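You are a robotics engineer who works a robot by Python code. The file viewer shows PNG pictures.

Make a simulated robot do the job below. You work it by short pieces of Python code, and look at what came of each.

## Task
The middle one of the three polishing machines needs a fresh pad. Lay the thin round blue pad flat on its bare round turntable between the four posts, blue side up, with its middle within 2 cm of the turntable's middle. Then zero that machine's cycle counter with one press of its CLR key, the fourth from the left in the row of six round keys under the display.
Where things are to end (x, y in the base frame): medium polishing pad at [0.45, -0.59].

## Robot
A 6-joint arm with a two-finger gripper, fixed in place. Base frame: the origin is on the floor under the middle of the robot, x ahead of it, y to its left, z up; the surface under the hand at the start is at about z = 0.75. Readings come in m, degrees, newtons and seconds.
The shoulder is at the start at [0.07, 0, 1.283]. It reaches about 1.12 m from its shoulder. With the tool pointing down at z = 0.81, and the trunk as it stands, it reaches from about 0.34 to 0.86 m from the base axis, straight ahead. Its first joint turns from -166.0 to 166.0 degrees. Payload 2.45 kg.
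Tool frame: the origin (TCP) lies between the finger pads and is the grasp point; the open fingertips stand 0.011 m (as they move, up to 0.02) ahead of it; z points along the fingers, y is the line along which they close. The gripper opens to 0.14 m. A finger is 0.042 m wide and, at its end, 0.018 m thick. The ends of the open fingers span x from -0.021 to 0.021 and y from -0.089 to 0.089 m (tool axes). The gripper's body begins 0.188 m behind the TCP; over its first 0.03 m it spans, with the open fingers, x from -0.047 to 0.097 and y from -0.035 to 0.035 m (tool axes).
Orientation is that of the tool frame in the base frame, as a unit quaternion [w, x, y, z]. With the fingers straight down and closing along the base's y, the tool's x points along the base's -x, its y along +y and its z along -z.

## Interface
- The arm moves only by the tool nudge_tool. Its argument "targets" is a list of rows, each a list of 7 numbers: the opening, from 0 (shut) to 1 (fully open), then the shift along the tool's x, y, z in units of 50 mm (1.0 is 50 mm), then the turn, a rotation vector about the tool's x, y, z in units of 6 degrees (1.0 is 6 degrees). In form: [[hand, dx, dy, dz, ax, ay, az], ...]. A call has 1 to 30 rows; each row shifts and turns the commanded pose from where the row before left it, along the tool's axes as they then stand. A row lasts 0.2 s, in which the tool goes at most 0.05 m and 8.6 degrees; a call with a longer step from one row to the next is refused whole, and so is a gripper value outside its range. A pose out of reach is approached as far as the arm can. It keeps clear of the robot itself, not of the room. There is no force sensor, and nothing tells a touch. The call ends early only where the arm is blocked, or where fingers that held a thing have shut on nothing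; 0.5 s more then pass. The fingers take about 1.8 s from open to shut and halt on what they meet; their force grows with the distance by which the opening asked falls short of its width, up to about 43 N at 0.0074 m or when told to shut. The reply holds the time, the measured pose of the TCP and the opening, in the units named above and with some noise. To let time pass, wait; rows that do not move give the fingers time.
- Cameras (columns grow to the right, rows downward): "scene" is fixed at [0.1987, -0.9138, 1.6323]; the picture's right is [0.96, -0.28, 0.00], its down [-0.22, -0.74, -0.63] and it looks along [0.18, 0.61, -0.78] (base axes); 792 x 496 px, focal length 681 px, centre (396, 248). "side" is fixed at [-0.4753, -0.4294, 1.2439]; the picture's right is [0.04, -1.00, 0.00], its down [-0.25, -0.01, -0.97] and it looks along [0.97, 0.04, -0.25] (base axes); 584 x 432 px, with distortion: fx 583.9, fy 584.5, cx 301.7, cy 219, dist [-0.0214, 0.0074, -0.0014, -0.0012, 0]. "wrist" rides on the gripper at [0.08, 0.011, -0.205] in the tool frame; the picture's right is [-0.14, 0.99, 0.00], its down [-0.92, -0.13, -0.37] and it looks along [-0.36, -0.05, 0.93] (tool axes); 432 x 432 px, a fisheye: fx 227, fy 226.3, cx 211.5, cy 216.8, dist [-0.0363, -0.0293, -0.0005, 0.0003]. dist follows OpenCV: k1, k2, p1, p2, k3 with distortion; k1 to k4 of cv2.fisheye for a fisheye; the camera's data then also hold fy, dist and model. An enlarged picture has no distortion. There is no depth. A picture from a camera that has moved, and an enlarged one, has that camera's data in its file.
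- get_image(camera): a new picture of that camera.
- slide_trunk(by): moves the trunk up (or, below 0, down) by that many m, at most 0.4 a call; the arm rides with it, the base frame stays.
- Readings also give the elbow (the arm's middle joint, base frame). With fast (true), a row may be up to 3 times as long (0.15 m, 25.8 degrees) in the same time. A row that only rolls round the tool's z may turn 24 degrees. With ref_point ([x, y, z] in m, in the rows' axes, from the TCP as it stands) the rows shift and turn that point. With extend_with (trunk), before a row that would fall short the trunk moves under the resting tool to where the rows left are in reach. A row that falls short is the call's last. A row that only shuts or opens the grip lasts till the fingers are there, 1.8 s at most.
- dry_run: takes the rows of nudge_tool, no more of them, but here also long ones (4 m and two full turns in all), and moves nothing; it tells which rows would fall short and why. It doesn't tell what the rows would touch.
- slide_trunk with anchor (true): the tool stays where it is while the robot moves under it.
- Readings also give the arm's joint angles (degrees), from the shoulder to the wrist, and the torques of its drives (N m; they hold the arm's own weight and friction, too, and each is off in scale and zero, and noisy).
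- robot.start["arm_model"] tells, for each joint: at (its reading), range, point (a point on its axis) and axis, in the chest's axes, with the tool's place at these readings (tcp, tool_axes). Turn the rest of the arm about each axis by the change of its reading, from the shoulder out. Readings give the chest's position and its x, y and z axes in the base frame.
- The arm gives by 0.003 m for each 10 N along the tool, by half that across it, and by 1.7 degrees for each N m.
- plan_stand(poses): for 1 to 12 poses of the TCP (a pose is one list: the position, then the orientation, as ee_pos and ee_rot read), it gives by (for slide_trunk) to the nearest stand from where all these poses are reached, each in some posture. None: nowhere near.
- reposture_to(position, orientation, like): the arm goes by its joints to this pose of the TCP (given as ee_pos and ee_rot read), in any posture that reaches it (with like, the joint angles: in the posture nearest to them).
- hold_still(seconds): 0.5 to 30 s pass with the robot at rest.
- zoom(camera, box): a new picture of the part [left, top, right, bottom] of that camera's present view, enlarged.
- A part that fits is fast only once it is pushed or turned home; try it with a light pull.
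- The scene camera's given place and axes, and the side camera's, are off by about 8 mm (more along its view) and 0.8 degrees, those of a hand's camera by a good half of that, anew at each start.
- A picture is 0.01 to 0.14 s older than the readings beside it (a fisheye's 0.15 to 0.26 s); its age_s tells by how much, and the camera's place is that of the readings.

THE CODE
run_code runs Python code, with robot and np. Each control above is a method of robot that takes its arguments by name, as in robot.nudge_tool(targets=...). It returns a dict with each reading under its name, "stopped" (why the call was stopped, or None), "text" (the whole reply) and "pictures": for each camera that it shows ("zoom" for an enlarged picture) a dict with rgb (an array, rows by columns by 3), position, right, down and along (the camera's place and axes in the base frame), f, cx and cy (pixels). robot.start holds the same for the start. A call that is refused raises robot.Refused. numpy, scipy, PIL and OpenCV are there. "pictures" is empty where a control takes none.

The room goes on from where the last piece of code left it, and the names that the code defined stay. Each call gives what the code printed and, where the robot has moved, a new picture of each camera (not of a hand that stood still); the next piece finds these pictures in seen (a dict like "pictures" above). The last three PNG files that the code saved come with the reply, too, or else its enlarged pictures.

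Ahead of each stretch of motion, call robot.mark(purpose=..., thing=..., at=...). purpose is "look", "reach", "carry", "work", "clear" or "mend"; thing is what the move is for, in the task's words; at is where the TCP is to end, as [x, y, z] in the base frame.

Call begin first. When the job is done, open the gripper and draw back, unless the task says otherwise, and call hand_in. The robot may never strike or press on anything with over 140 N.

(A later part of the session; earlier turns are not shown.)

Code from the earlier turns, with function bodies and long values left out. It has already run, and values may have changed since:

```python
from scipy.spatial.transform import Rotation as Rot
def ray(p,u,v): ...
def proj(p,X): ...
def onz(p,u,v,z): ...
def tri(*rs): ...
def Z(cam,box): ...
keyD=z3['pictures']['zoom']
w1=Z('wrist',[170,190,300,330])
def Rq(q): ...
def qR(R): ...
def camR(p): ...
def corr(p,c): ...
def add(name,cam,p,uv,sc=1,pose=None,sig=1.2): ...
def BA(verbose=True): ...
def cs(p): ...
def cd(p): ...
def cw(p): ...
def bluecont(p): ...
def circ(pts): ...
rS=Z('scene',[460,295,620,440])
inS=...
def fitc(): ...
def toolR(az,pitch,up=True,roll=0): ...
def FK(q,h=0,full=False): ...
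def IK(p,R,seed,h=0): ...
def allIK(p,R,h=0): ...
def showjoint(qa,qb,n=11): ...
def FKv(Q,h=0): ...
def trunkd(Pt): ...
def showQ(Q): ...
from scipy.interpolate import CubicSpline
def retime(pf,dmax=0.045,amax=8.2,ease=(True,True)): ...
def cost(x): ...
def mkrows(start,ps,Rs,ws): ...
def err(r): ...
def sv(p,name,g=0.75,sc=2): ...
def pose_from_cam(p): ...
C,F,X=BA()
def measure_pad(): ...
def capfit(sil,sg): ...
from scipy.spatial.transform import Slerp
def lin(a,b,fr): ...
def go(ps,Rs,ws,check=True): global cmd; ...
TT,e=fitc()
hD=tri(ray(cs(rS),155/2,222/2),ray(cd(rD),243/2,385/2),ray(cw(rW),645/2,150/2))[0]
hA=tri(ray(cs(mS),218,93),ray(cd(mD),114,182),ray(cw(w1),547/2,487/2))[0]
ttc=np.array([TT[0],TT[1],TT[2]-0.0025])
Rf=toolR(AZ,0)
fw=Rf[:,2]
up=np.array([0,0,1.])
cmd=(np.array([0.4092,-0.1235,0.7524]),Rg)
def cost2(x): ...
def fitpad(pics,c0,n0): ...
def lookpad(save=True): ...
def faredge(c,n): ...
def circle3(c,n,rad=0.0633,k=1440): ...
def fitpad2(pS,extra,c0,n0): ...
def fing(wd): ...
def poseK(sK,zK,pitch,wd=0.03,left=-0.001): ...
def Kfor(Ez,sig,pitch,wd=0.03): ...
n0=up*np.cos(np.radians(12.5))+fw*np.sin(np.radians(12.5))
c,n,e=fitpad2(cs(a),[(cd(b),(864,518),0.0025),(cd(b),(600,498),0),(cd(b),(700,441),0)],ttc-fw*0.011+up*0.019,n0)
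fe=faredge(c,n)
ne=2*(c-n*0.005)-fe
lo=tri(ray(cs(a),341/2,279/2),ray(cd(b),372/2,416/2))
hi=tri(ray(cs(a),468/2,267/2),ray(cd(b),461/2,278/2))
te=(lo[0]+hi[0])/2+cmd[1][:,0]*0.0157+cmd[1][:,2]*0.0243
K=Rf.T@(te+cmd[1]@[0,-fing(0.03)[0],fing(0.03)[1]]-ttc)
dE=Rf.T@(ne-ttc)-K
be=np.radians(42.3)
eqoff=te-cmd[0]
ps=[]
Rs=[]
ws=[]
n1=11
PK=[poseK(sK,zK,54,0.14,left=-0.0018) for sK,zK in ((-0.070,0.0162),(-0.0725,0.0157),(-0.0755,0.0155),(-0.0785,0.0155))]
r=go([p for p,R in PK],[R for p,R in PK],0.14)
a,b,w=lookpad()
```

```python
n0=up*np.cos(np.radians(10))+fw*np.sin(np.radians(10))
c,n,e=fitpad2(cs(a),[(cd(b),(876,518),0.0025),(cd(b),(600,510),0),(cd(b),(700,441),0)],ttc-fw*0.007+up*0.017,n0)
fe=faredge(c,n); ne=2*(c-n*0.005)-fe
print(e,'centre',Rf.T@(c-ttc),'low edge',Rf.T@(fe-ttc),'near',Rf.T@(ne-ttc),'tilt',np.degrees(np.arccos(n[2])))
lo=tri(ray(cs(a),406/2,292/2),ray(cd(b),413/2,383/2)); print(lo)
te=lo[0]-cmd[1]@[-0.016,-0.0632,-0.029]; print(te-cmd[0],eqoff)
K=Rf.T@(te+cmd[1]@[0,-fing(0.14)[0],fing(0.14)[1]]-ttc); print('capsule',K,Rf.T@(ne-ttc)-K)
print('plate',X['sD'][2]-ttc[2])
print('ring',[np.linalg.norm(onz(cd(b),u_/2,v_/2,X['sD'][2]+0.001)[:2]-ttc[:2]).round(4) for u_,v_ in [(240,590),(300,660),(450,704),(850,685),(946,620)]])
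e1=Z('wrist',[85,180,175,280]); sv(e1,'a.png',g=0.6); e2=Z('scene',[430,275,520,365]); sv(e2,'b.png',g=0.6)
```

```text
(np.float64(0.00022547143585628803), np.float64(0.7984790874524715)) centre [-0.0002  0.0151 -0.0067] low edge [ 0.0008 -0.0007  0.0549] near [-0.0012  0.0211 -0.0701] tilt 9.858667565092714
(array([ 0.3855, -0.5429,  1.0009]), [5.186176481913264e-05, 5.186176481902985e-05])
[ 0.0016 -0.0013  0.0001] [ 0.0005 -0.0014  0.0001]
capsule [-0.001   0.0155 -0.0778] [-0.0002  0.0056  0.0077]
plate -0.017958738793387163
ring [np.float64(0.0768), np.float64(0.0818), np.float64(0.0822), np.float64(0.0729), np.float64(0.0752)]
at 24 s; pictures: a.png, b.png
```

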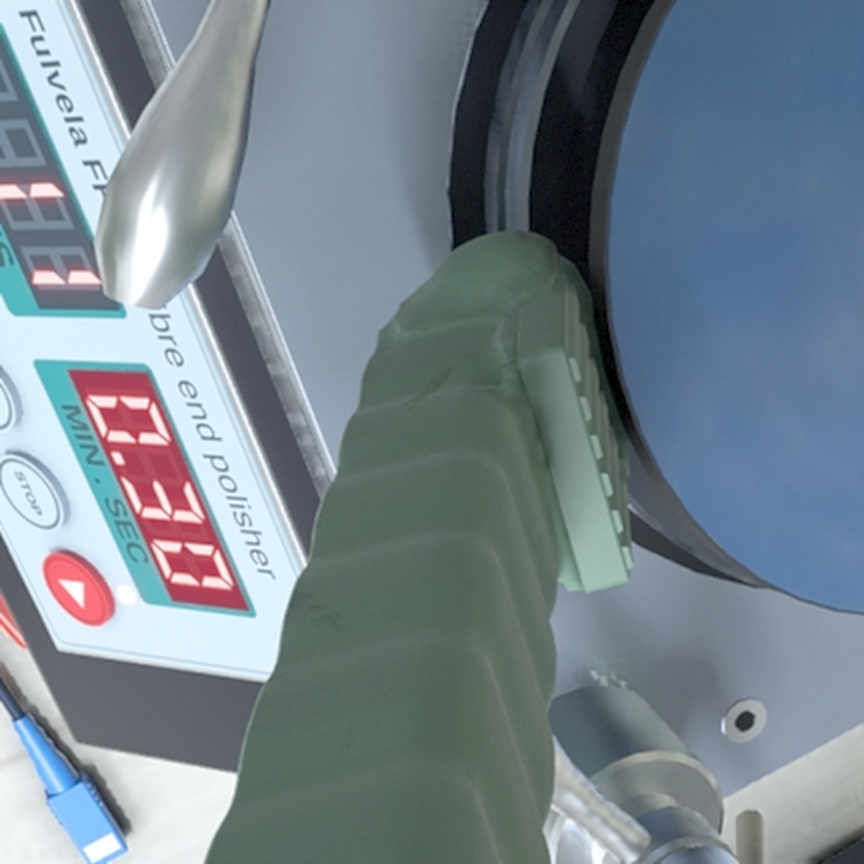

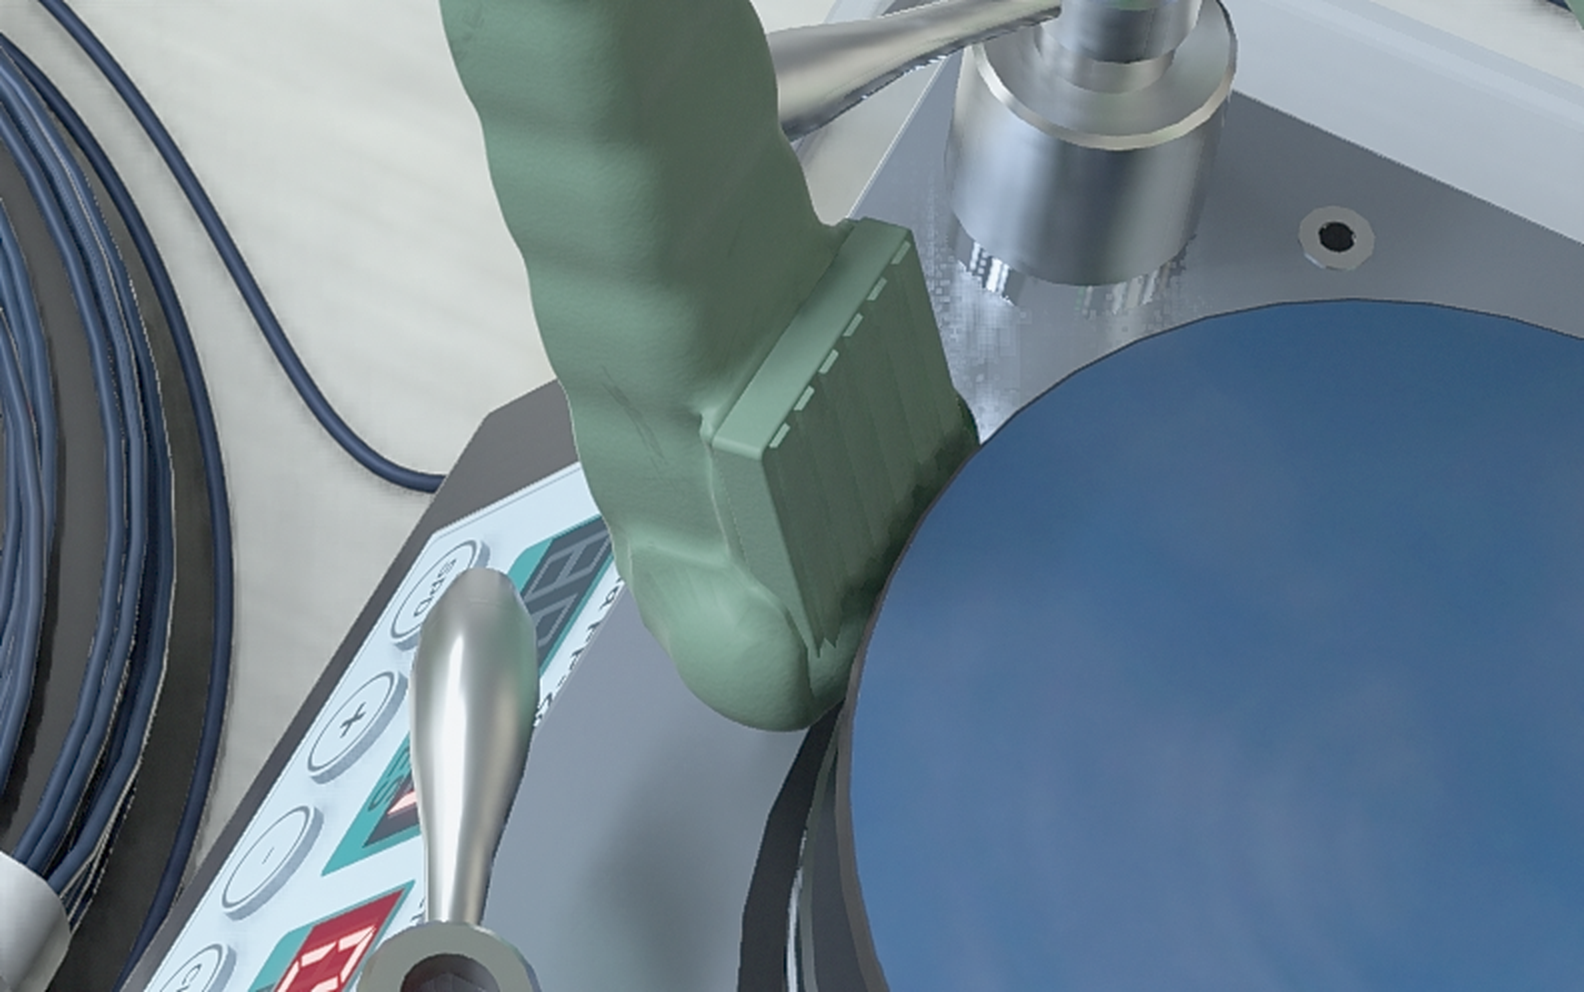

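```python
eqoff=te-cmd[0]
PK=[poseK(sK,zK,54,0.14,left=-0.0008) for sK,zK in ((-0.0815,0.012),(-0.0838,0.006),(-0.084,-0.001),(-0.0845,-0.0058),(-0.0875,-0.0058),(-0.090,-0.0055))]
robot.mark(purpose='mend',thing='thin round blue pad',at=[float(v) for v in PK[-1][0]])
r=go([p for p,R in PK],[R for p,R in PK],0.14)
a,b,w=lookpad()
```

```text
time: 25.1
ee_pos: [0.4345, -0.5706, 0.9937]
ee_rot: [0.291, 0.887, 0.341, 0.109]
width: 0.14
joint angles: [61.0, 38.8, 0.0, 116.0, -35.9, -12.8, 114.5]
joint torques: [-0.19, -23.78, 0.89, -5.85, -0.08, -0.86, -0.13]
trunk travel left (down, up): [-0.093, 0.137]
chest position: [0.04, 0.0009, 1.2824] None
err mm [1.2 1.8 0.2] deg(tool) [-0.21 -0.26 -0.14]
at 25 s; pictures: scene, wrist, side, a.png, b.png, c.png
```

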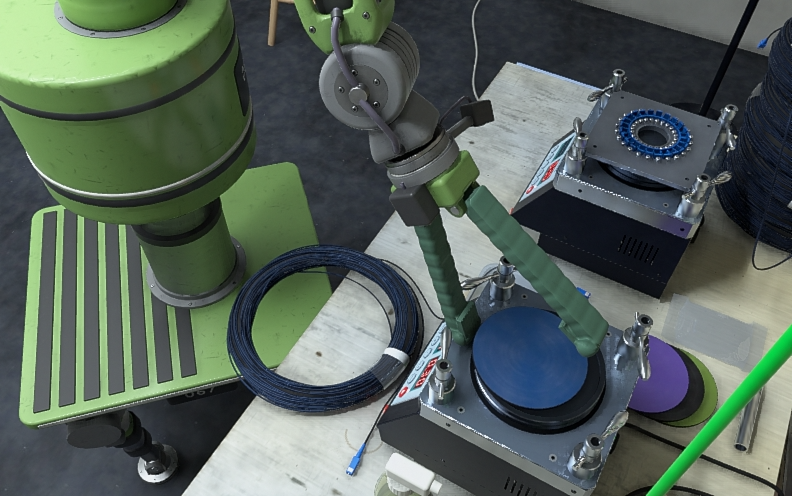

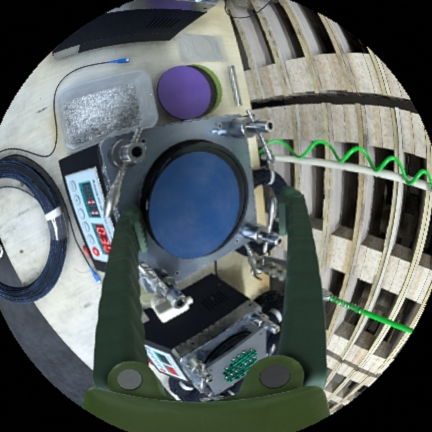

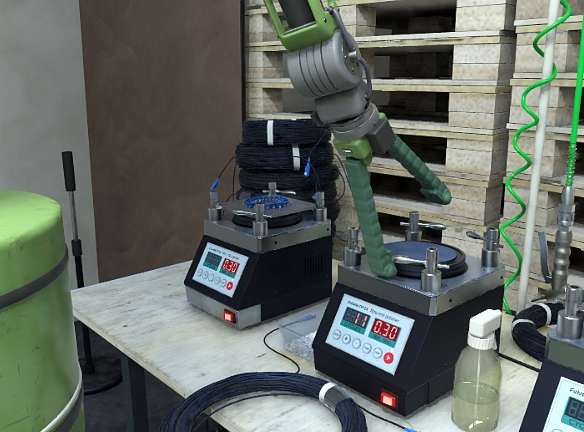

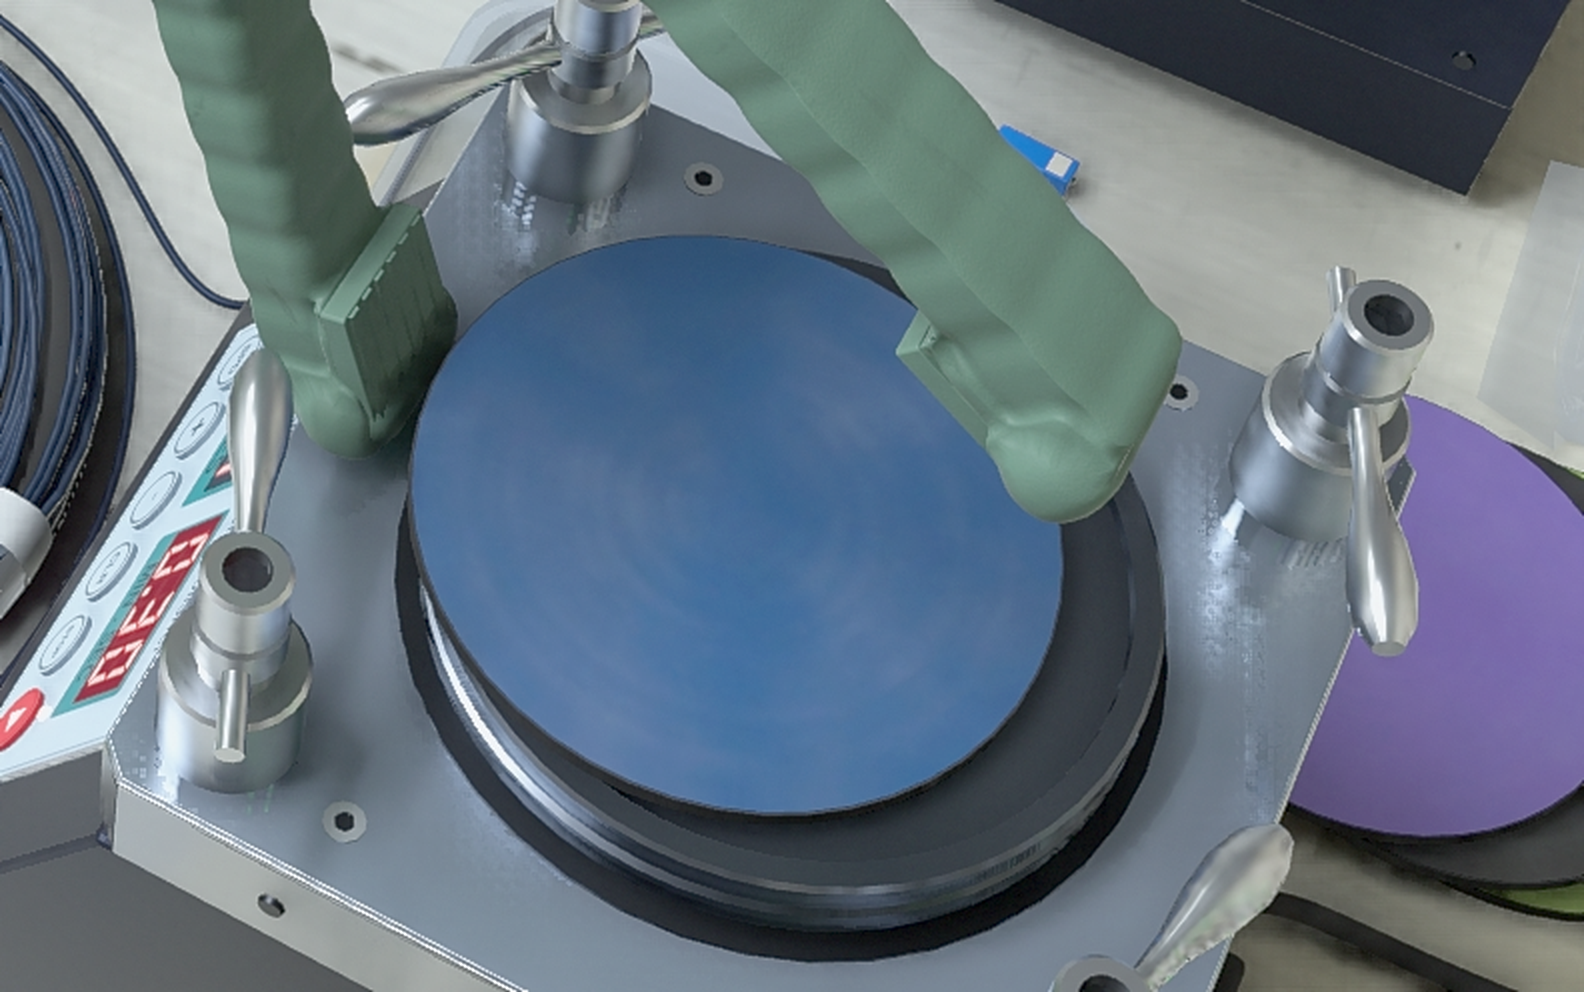

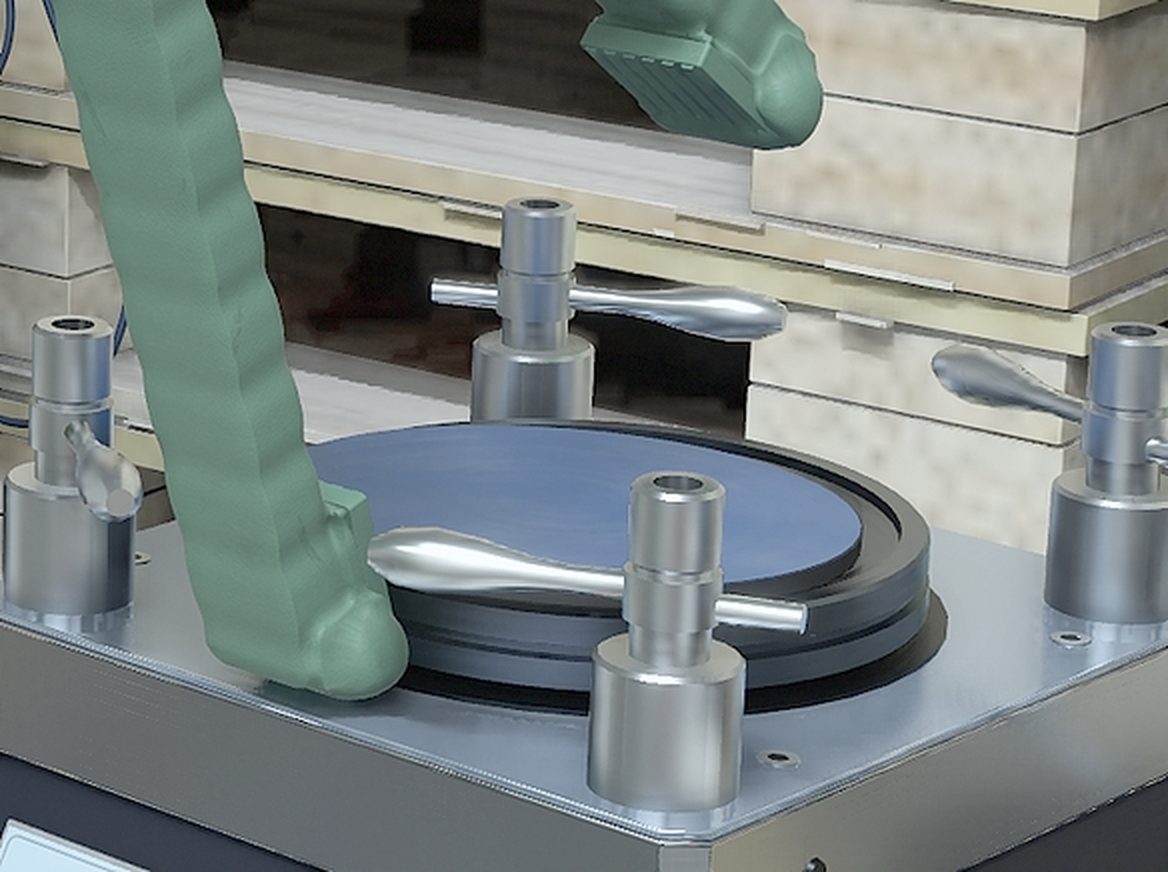

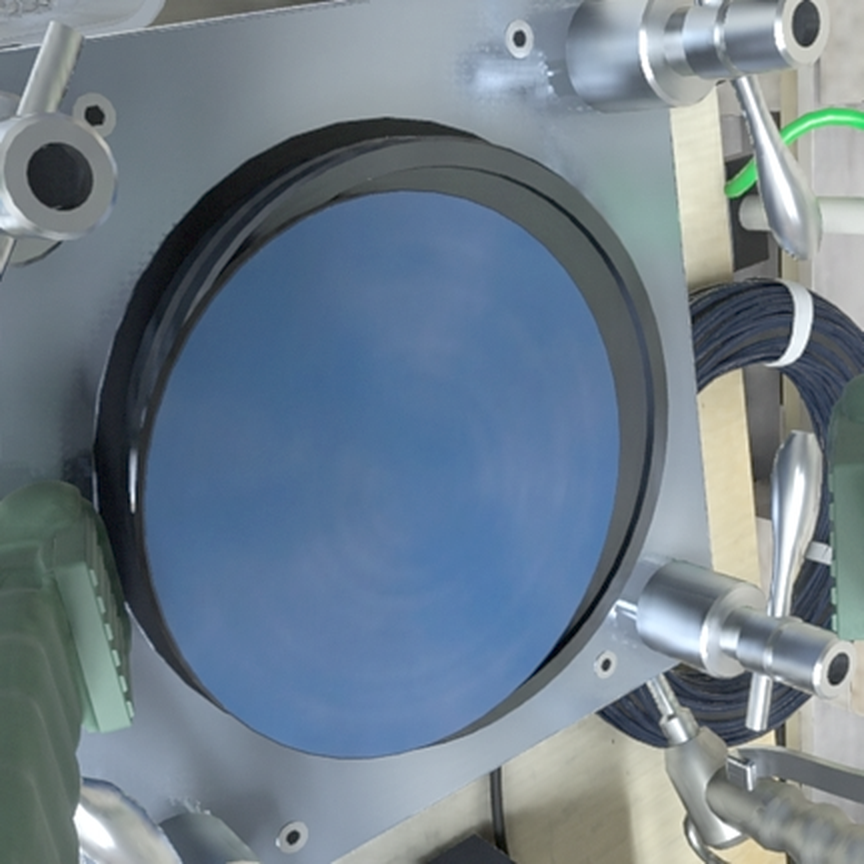

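```python
n0=up*np.cos(np.radians(2.5))+fw*np.sin(np.radians(2.5))
c,n,e=fitpad2(cs(a),[(cd(b),(862,527),0.0),(cd(b),(790,572),0),(cd(b),(700,444),0),(cd(b),(480,423),0),(cd(b),(330,440),0)],ttc-fw*0.0135+up*0.0075,n0)
fe=faredge(c,n); ne=2*(c-n*0.005)-fe
print(e,'centre',Rf.T@(c-ttc),'low edge',Rf.T@(fe-ttc),'near',Rf.T@(ne-ttc),'tilt',np.degrees(np.arccos(n[2])))
lo=tri(ray(cs(a),344/2,321/2),ray(cd(b),365/2,495/2)); print(lo)
print(tri(ray(cs(a),344/2,321/2),ray(cd(b),365/2,496/2))[0]-cmd[1]@[-0.016,-0.0632,-0.029]-cmd[0],eqoff)
# rim centre from the scene camera alone, at the fitted rim height
print(Rf.T@(np.r_[circ([onz(cs(rS),(u_+.5)/2,(v_+.5)/2,TT[2]) for u_,v_ in inS[:-1]])[0][:2],ttc[2]]-ttc),circ([onz(cs(rS),(u_+.5)/2,(v_+.5)/2,TT[2]) for u_,v_ in inS[:-1]]))
```

```text
(np.float64(0.00016300133324566538), np.float64(0.8584474885844748)) centre [-0.001   0.0074 -0.013 ] low edge [0.0038 0.0003 0.05  ] near [-0.0059  0.0044 -0.0764] tilt 1.857151307016438
(array([ 0.3781, -0.5333,  0.9795]), [0.00013159453420612805, 0.00013159453420630773])
[ 0.0023 -0.0008 -0.0005] [ 0.0016 -0.0013  0.0001]
[0.0001 0.     0.    ] (array([ 0.4528, -0.5922,  0.0654]), np.float64(0.0003431611834946164))
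at 25 s; pictures: none, as the robot has not moved
```

```python
eqoff=np.array([0.0019,-0.001,-0.0003])
PK=[poseK(sK,zK,54,0.14,left=l) for sK,zK,l in ((-0.0897,0.003,-0.0008),(-0.089,0.011,-0.001),(-0.0862,0.0137,-0.001),(-0.082,0.0137,-0.0007),(-0.078,0.0137,-0.0004),(-0.0745,0.0137,-0.0002),(-0.0718,0.0137,0))]
robot.mark(purpose='mend',thing='thin round blue pad',at=[float(v) for v in PK[-1][0]])
r=go([p for p,R in PK],[R for p,R in PK],0.14)
a,b,w=lookpad()
```

```text
time: 27.0
ee_pos: [0.4477, -0.5836, 1.0137]
ee_rot: [0.29, 0.888, 0.341, 0.109]
width: 0.14
joint angles: [60.4, 37.8, 0.0, 113.0, -48.3, -9.5, 127.7]
joint torques: [0.34, -23.71, 0.55, -6.16, 0.05, -0.96, -0.15]
trunk travel left (down, up): [-0.093, 0.137]
chest position: [0.04, 0.001, 1.2824] None
err mm [1.9 2.1 0.6] deg(tool) [-0.08 -0.23 -0.09]
at 27 s; pictures: scene, wrist, side, a.png, b.png, c.png
```

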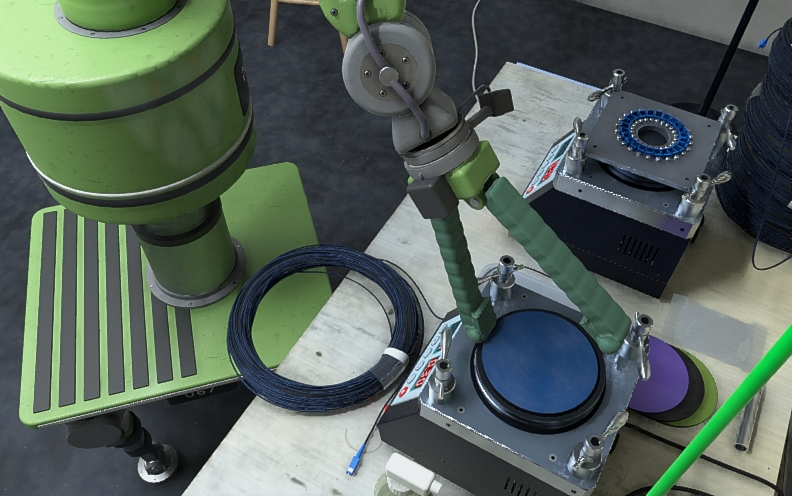

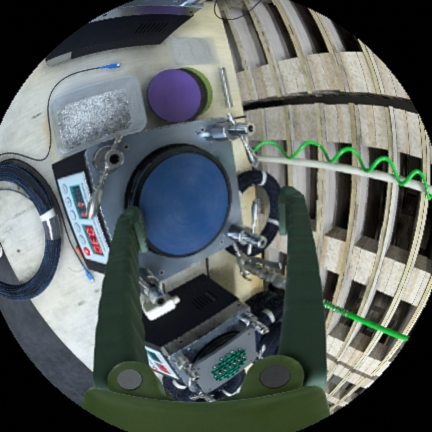

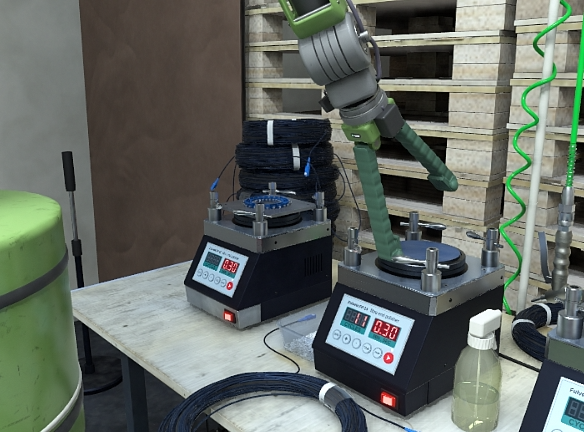

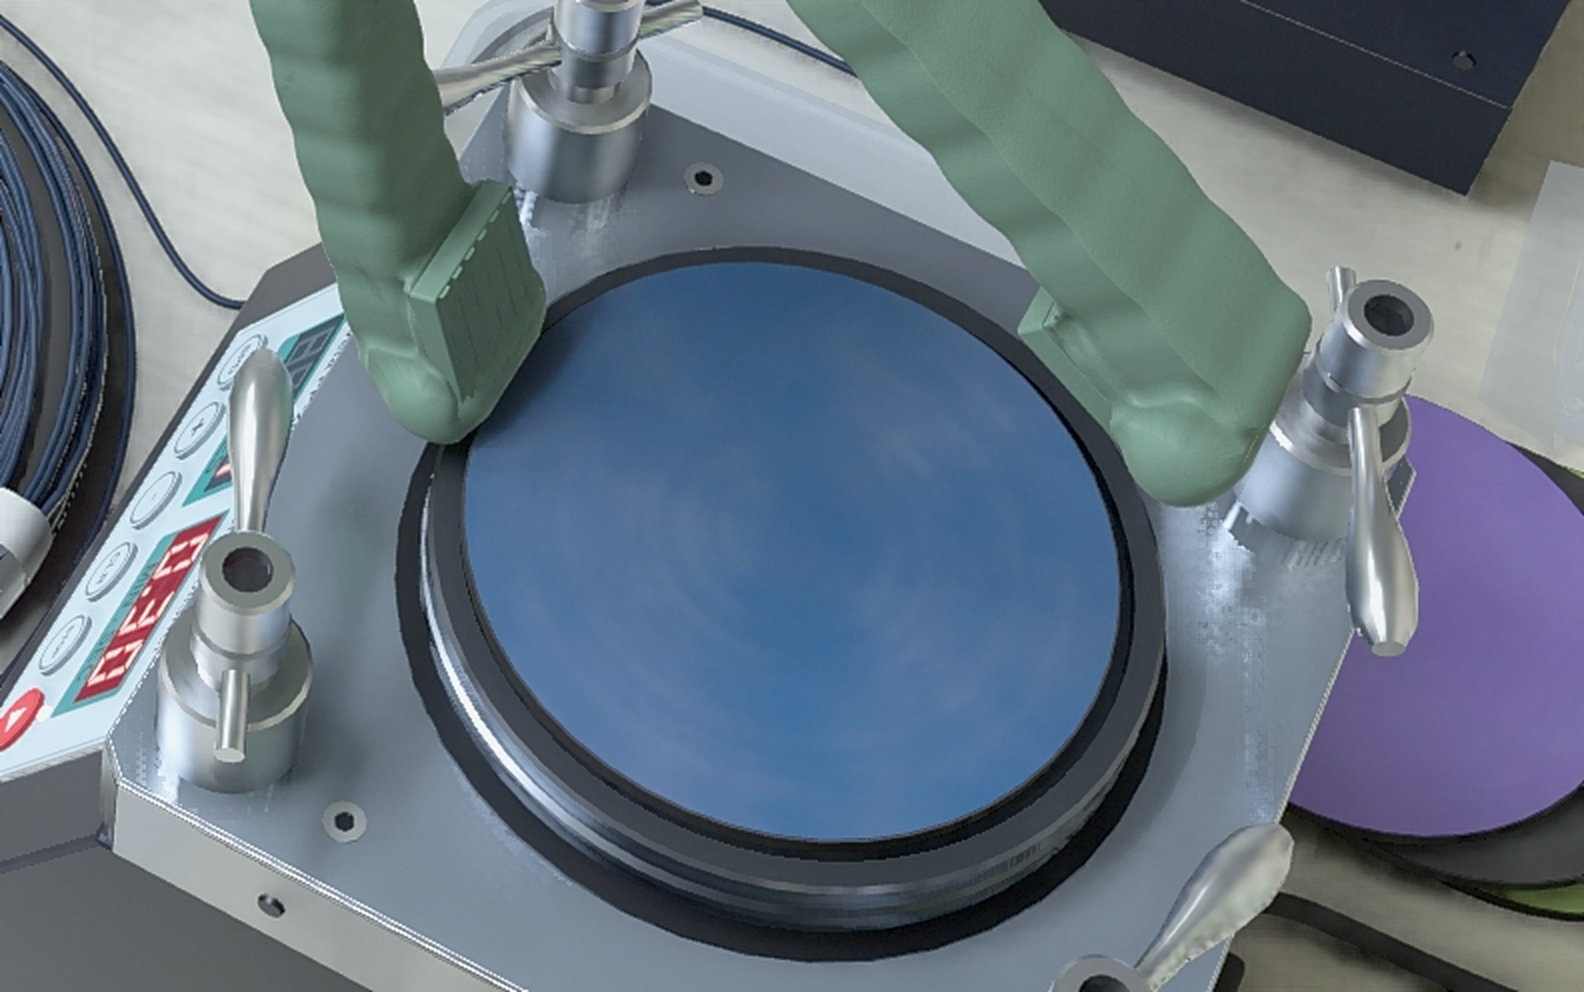

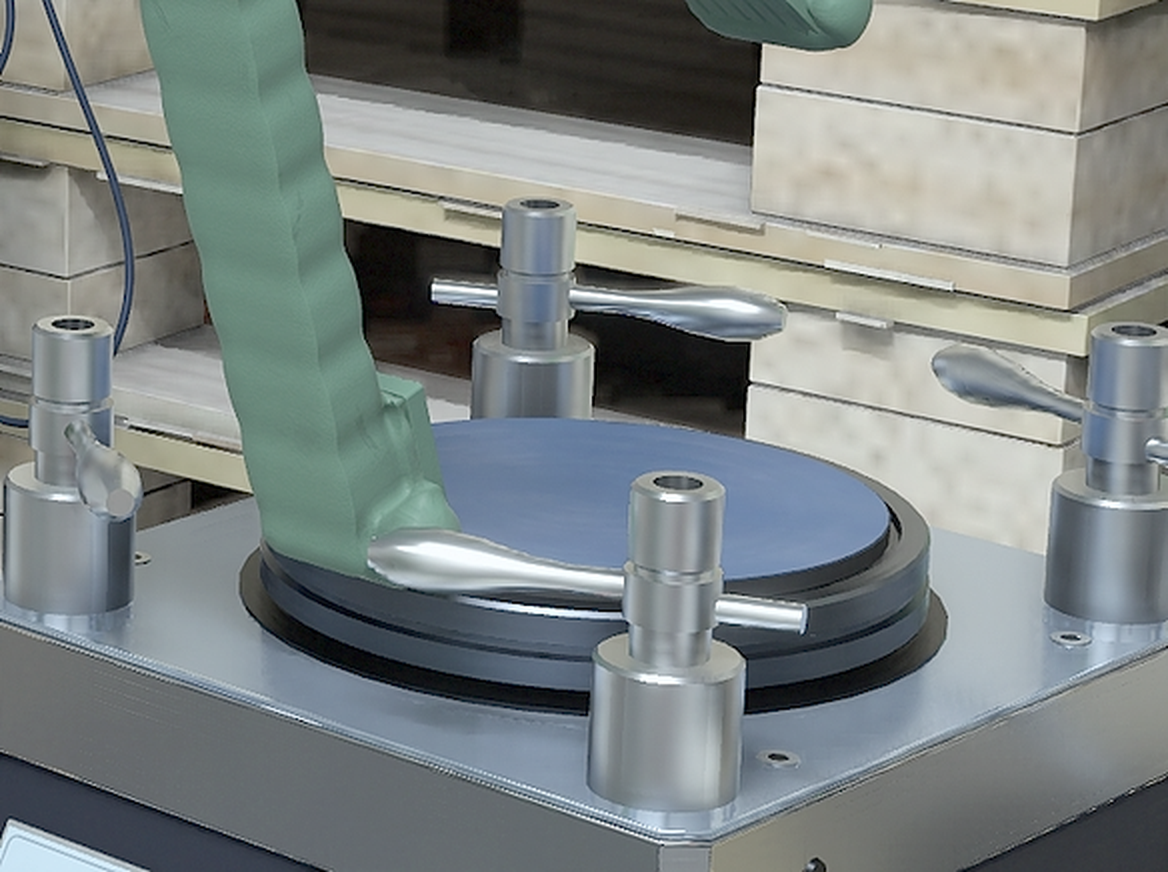

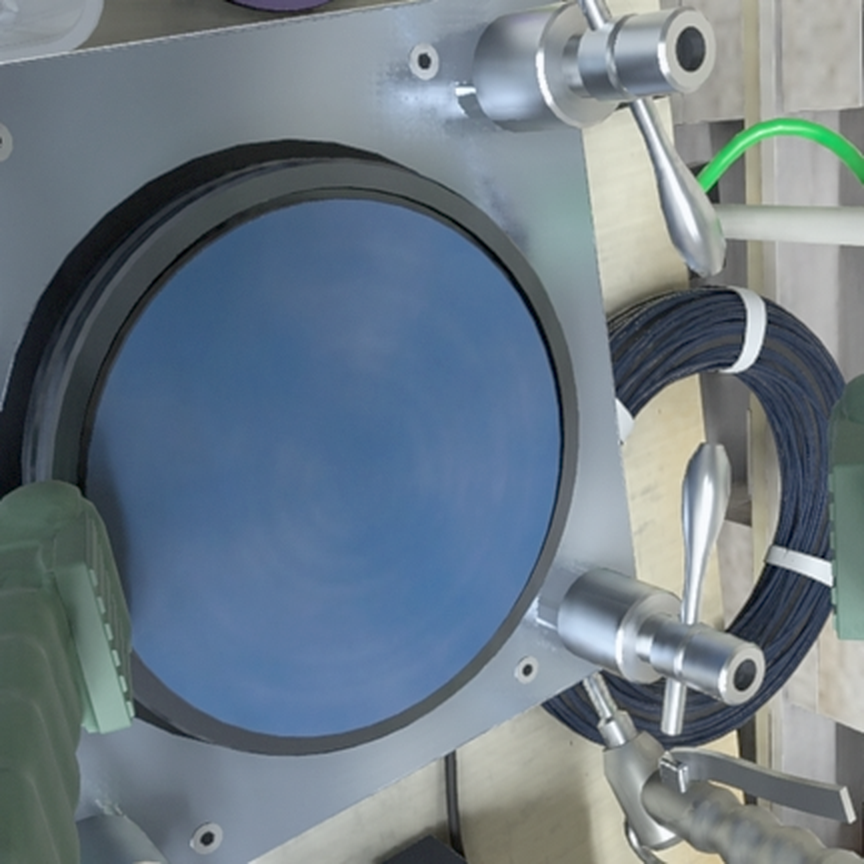

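```python
c,n,e=fitpad2(cs(a),[(cd(b),(890,520),0.0),(cd(b),(790,574),0),(cd(b),(700,430),0),(cd(b),(500,418),0)],ttc+up*0.005,up)
print(e,'centre',Rf.T@(c-ttc),c,'tilt',np.degrees(np.arccos(n[2])))
pc=np.array([tri(ray(cd(keyD),a_[0]+.5,a_[1]+.5),ray(cw(w1),(b_[0]+.5)/2,(b_[1]+.5)/2))[0] for a_,b_ in (((190,54),(556,440)),((467,157),(349,296)),((387,375),(391,179)),((115,244),(578,315)))])
npan=np.linalg.svd(pc-pc.mean(0))[2][2]; npan*=np.sign(npan[2]); print(npan,np.degrees(np.arcsin(npan[2])),np.degrees(np.arctan2(-npan[1],-npan[0])),[((X[k]-pc.mean(0))@npan).round(4) for k in ('SPD','+','-','CLR','STOP','go')])
key=X['CLR']; krow=(X['go']-X['SPD']); krow/=np.linalg.norm(krow); kup=np.cross(npan,krow)
Rk=toolR(-72,48); tipL=np.array([0.012,0.010,0.0093])
print('normal in tool',Rk.T@-npan)
def poseKey(gap): return key+npan*(0.010+gap)-Rk@tipL-eqoff,Rk
for sx in (1,-1):
    for sy in (1,-1):
        v=Rk@(np.array([0.012*sx,0.010*sy,0.0093])-tipL); print(sx,sy,(v@krow).round(4),(v@kup).round(4),(v@npan).round(4))
pk=poseKey(0.012)[0]; print(Rf.T@(pk-ttc),Rf.T@(cmd[0]-ttc))
W=np.array([cmd[0],ttc+Rf@[-0.002,0.088,-0.03],ttc+Rf@[-0.008,0.098,-0.09],ttc+Rf@[-0.014,0.07,-0.155],ttc+Rf@[-0.018,0.01,-0.188],ttc+Rf@[-0.021,-0.06,-0.192],poseKey(0.026)[0],pk])
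tt=np.r_[0,np.cumsum(np.linalg.norm(np.diff(W,axis=0),axis=1))];tt/=tt[-1]; spW=CubicSpline(tt,W)
sl=Slerp([0,0.2,0.9,1],Rot.from_matrix([cmd[1],toolR(-50,51),Rk,Rk]))
pf=lambda u:(spW(u),sl(np.clip(u,0,1)).as_matrix())
u=retime(pf,dmax=0.029,amax=6); pK,RK=pf(u)
obs=np.vstack([np.linspace(hA,[*X['A'][:2],hA[2]],20),np.linspace(hD,[*X['D'][:2],hD[2]],20),np.linspace(X['A'],X['A']-[0,0,.06],10),np.linspace(X['D'],X['D']-[0,0,.06],10)])
q=r['joint angles']
for i,(p,R) in enumerate(zip(pK,RK)):
    q=IK(p,R,q)[0]; cl=[]
    for dl in (0.1,0.75):
        wd=0.14*np.clip(1-(0.2*i-dl)/1.8,0,1); y,z,_=fing(wd)
        fp=np.array([p+R@[x,sy*(y+(0.025-y)*t),z-0.19*t] for x in (-0.012,0,0.012) for sy in (1,-1) for t in np.linspace(0,1,20)])
        cl.append(np.min(np.linalg.norm(fp[:,None]-obs[None],axis=2))-0.017)
    print(i,Rf.T@(p-ttc),q.round(0),np.round(cl,3))
print(robot.dry_run(targets=mkrows(cmd,pK[1:],RK[1:],0))['text'])
```

```text
(np.float64(0.00015639925118375776), np.float64(0.8944954128440367)) centre [ 0.      0.0058 -0.0017] [ 0.4516 -0.5909  0.9569] tilt 0.7060594783735241
[-0.6008  0.6043  0.5234] 31.55887317450849 -45.166523811414166 [np.float64(0.0009), np.float64(0.0015), np.float64(0.0016), np.float64(0.0018), np.float64(0.0021), np.float64(0.0024)]
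normal in tool [0.3846 0.2148 0.8977]
1 1 0.0 0.0 0.0
1 -1 -0.0065 -0.0184 0.0043
-1 1 0.0216 -0.0055 0.0092
-1 -1 0.0151 -0.0239 0.0135
[-0.0223 -0.1068 -0.1804] [-0.0007  0.062  -0.0094]
0 [-0.0007  0.062  -0.0094] [ 61.  38.   0. 112. -53.  -9. 132.] [0.014 0.014]
1 [-0.0009  0.0729 -0.0149] [ 61.  36.   0. 114. -52.  -9. 131.] [0.016 0.013]
2 [-0.002   0.0881 -0.0301] [ 61.  33.   0. 117. -46. -10. 125.] [0.018 0.008]
3 [-0.0044  0.0975 -0.0552] [ 62.  30.   0. 122. -36. -13. 116.] [0.02  0.014]
4 [-0.0072  0.0987 -0.082 ] [ 63.  28.   0. 127. -27. -16. 107.] [0.027 0.022]
5 [-0.0098  0.0945 -0.1086] [ 63.  27.   0. 132. -18. -19. 100.] [0.031 0.035]
6 [-0.0121  0.0849 -0.1338] [ 63.  26.   0. 136. -11. -23.  95.] [0.038 0.049]
7 [-0.0141  0.0693 -0.1558] [ 63.  28.   0. 140.  -6. -28.  92.] [0.045 0.06 ]
8 [-0.0158  0.0484 -0.1728] [ 62.  31.   0. 143.  -2. -34.  90.] [0.041 0.043]
9 [-0.0173  0.024  -0.1844] [ 62.  35.   0. 144.   2. -39.  90.] [0.043 0.033]
10 [-0.0185 -0.0025 -0.1896] [ 60.  40.   0. 144.   5. -45.  90.] [0.055 0.038]
11 [-0.0196 -0.0296 -0.1901] [ 59.  45.   0. 142.   8. -49.  91.] [0.067 0.056]
12 [-0.0208 -0.0566 -0.1915] [ 58.  50.   0. 141.  10. -52.  93.] [0.08  0.077]
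13 [-0.0224 -0.0833 -0.1956] [ 57.  55.   0. 139.  12. -56.  94.] [0.097 0.097]
14 [-0.0228 -0.1021 -0.19  ] [ 57.  58.   0. 137.  12. -56.  95.] [0.102 0.102]
15 [-0.0223 -0.1068 -0.1804] [ 56.  59.   0. 135.  13. -55.  94.] [0.096 0.096]
every row is in reach
at 27 s; pictures: scene, wrist, side
```

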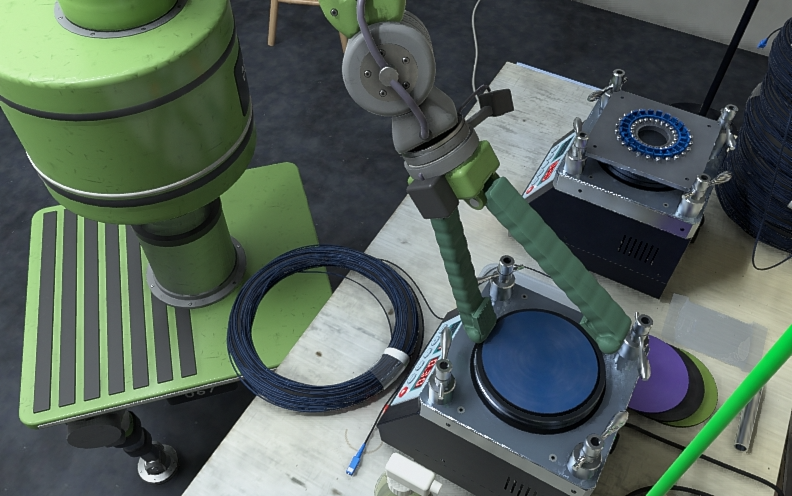

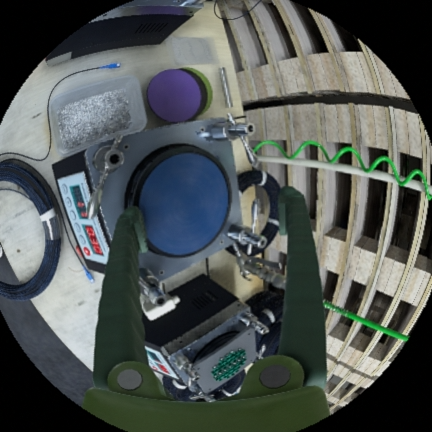

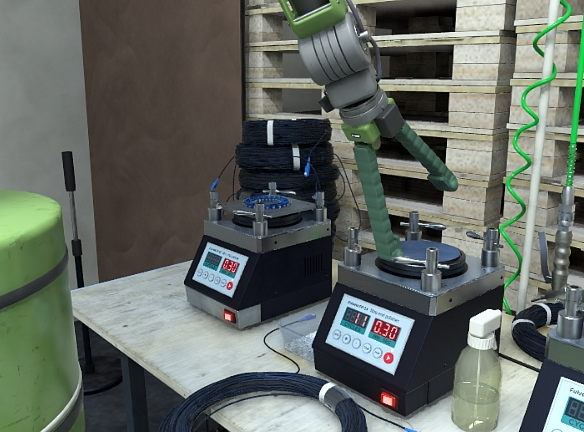

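```python
print(Rf.T@n)
e1=Z('wrist',[115,150,185,220]); sv(e1,'a.png',g=0.5); e2=Z('scene',[465,325,545,415]); sv(e2,'b.png',g=0.5); e3=Z('side',[385,232,472,285]); sv(e3,'c.png',g=0.55)
```

```text
[0.0046 0.9999 0.0114]
at 27 s; pictures: a.png, b.png, c.png
```

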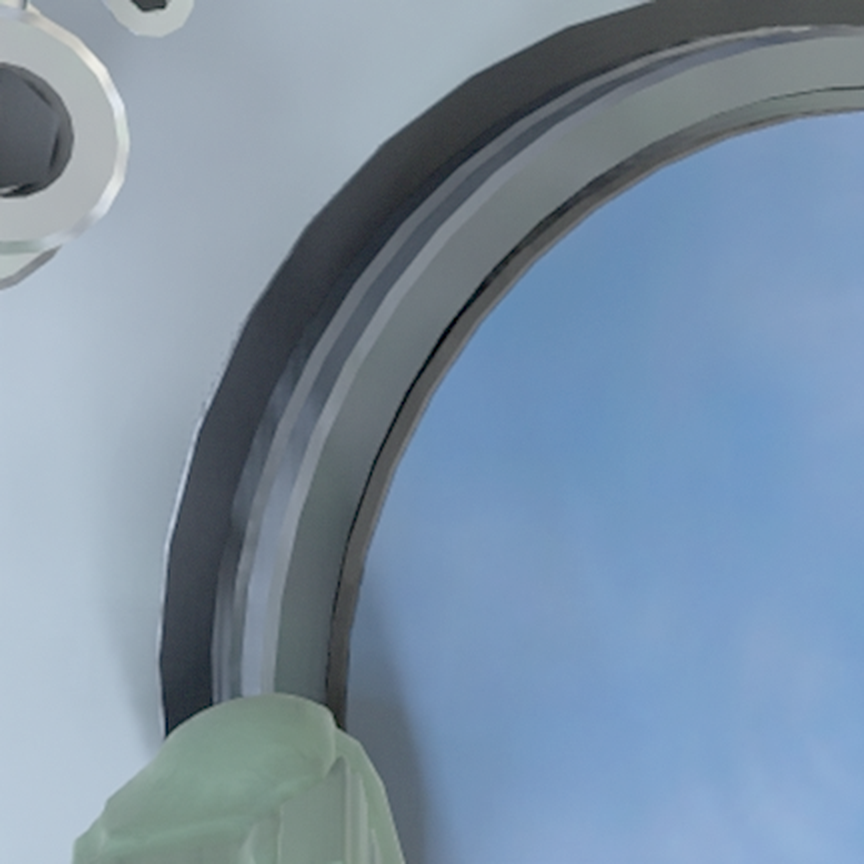

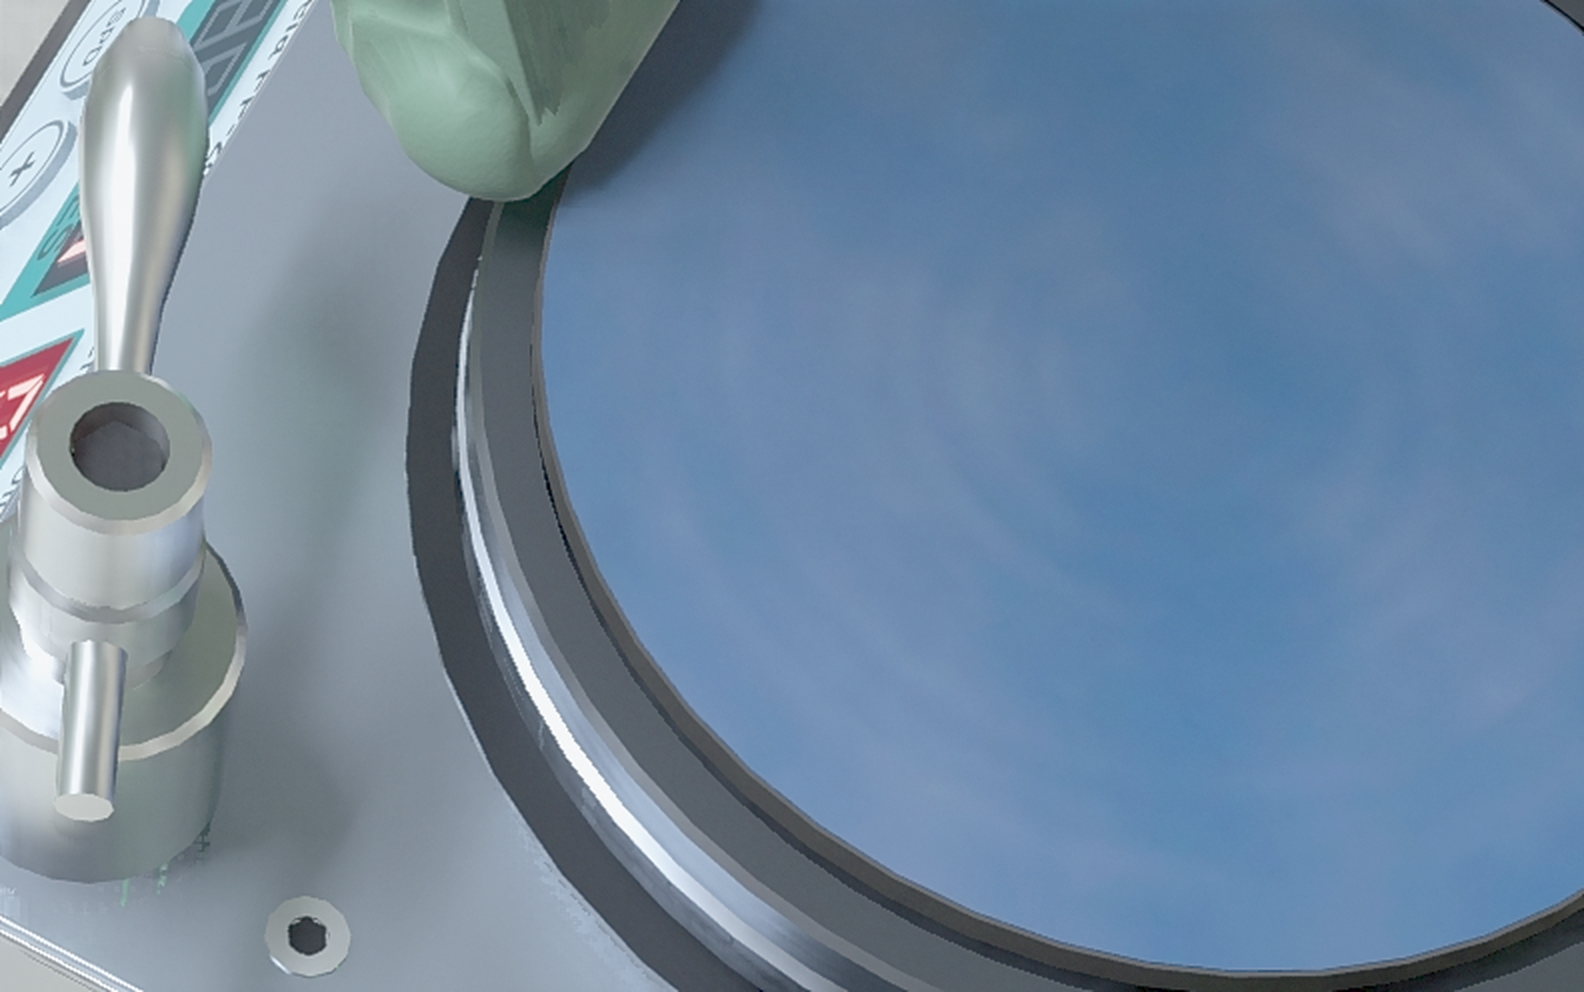

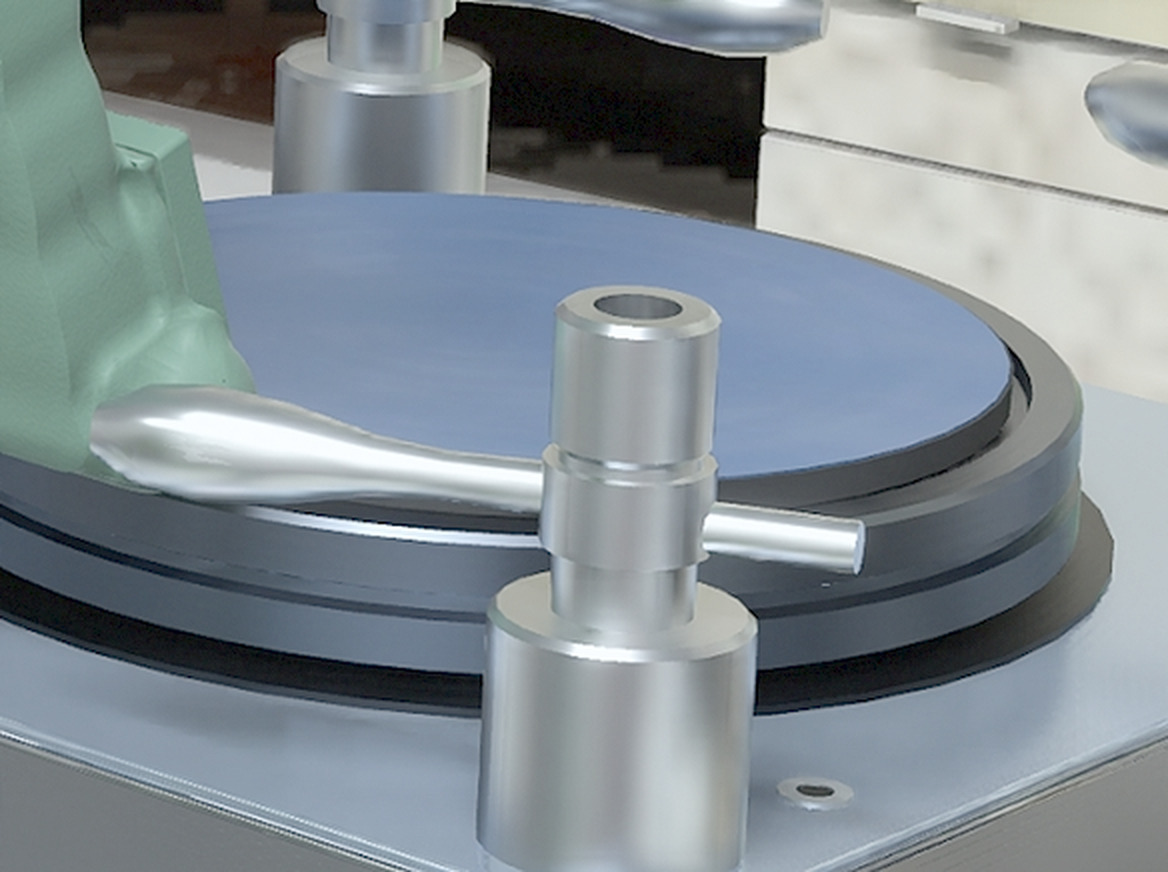

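```python
p,R=poseK(-0.0697,0.0135,54,0.14,left=0.0)
r=go([p],[R],0.14,check=False)
e1=Z('wrist',[115,150,185,220]); sv(e1,'a.png',g=0.5); e2=Z('scene',[465,325,545,415]); sv(e2,'b.png',g=0.5,sc=1); e3=Z('side',[385,232,472,285]); sv(e3,'c.png',g=0.55)
a,b,w=lookpad(False)
c,n,e=fitpad([cs(a),cd(e3)],ttc+up*0.005,up); print(e,Rf.T@(c-ttc),np.degrees(Rf.T@n))
```

```text
time: 27.5
ee_pos: [0.4489, -0.5852, 1.0134]
ee_rot: [0.29, 0.888, 0.341, 0.109]
width: 0.14
joint angles: [60.4, 38.1, 0.0, 112.5, -49.4, -9.4, 128.8]
joint torques: [0.02, -23.89, 1.07, -6.65, 0.14, -0.8, -0.26]
trunk travel left (down, up): [-0.093, 0.137]
chest position: [0.0401, 0.0009, 1.2824] None
err mm [1.7 2.1 0.5] deg(tool) [-0.08 -0.23 -0.09]
0.0009170093013438213 [-0.0014  0.0076 -0.0018] [ 0.6917 57.2354  2.536 ]
at 28 s; pictures: scene, wrist, side, a.png, b.png, c.png
```

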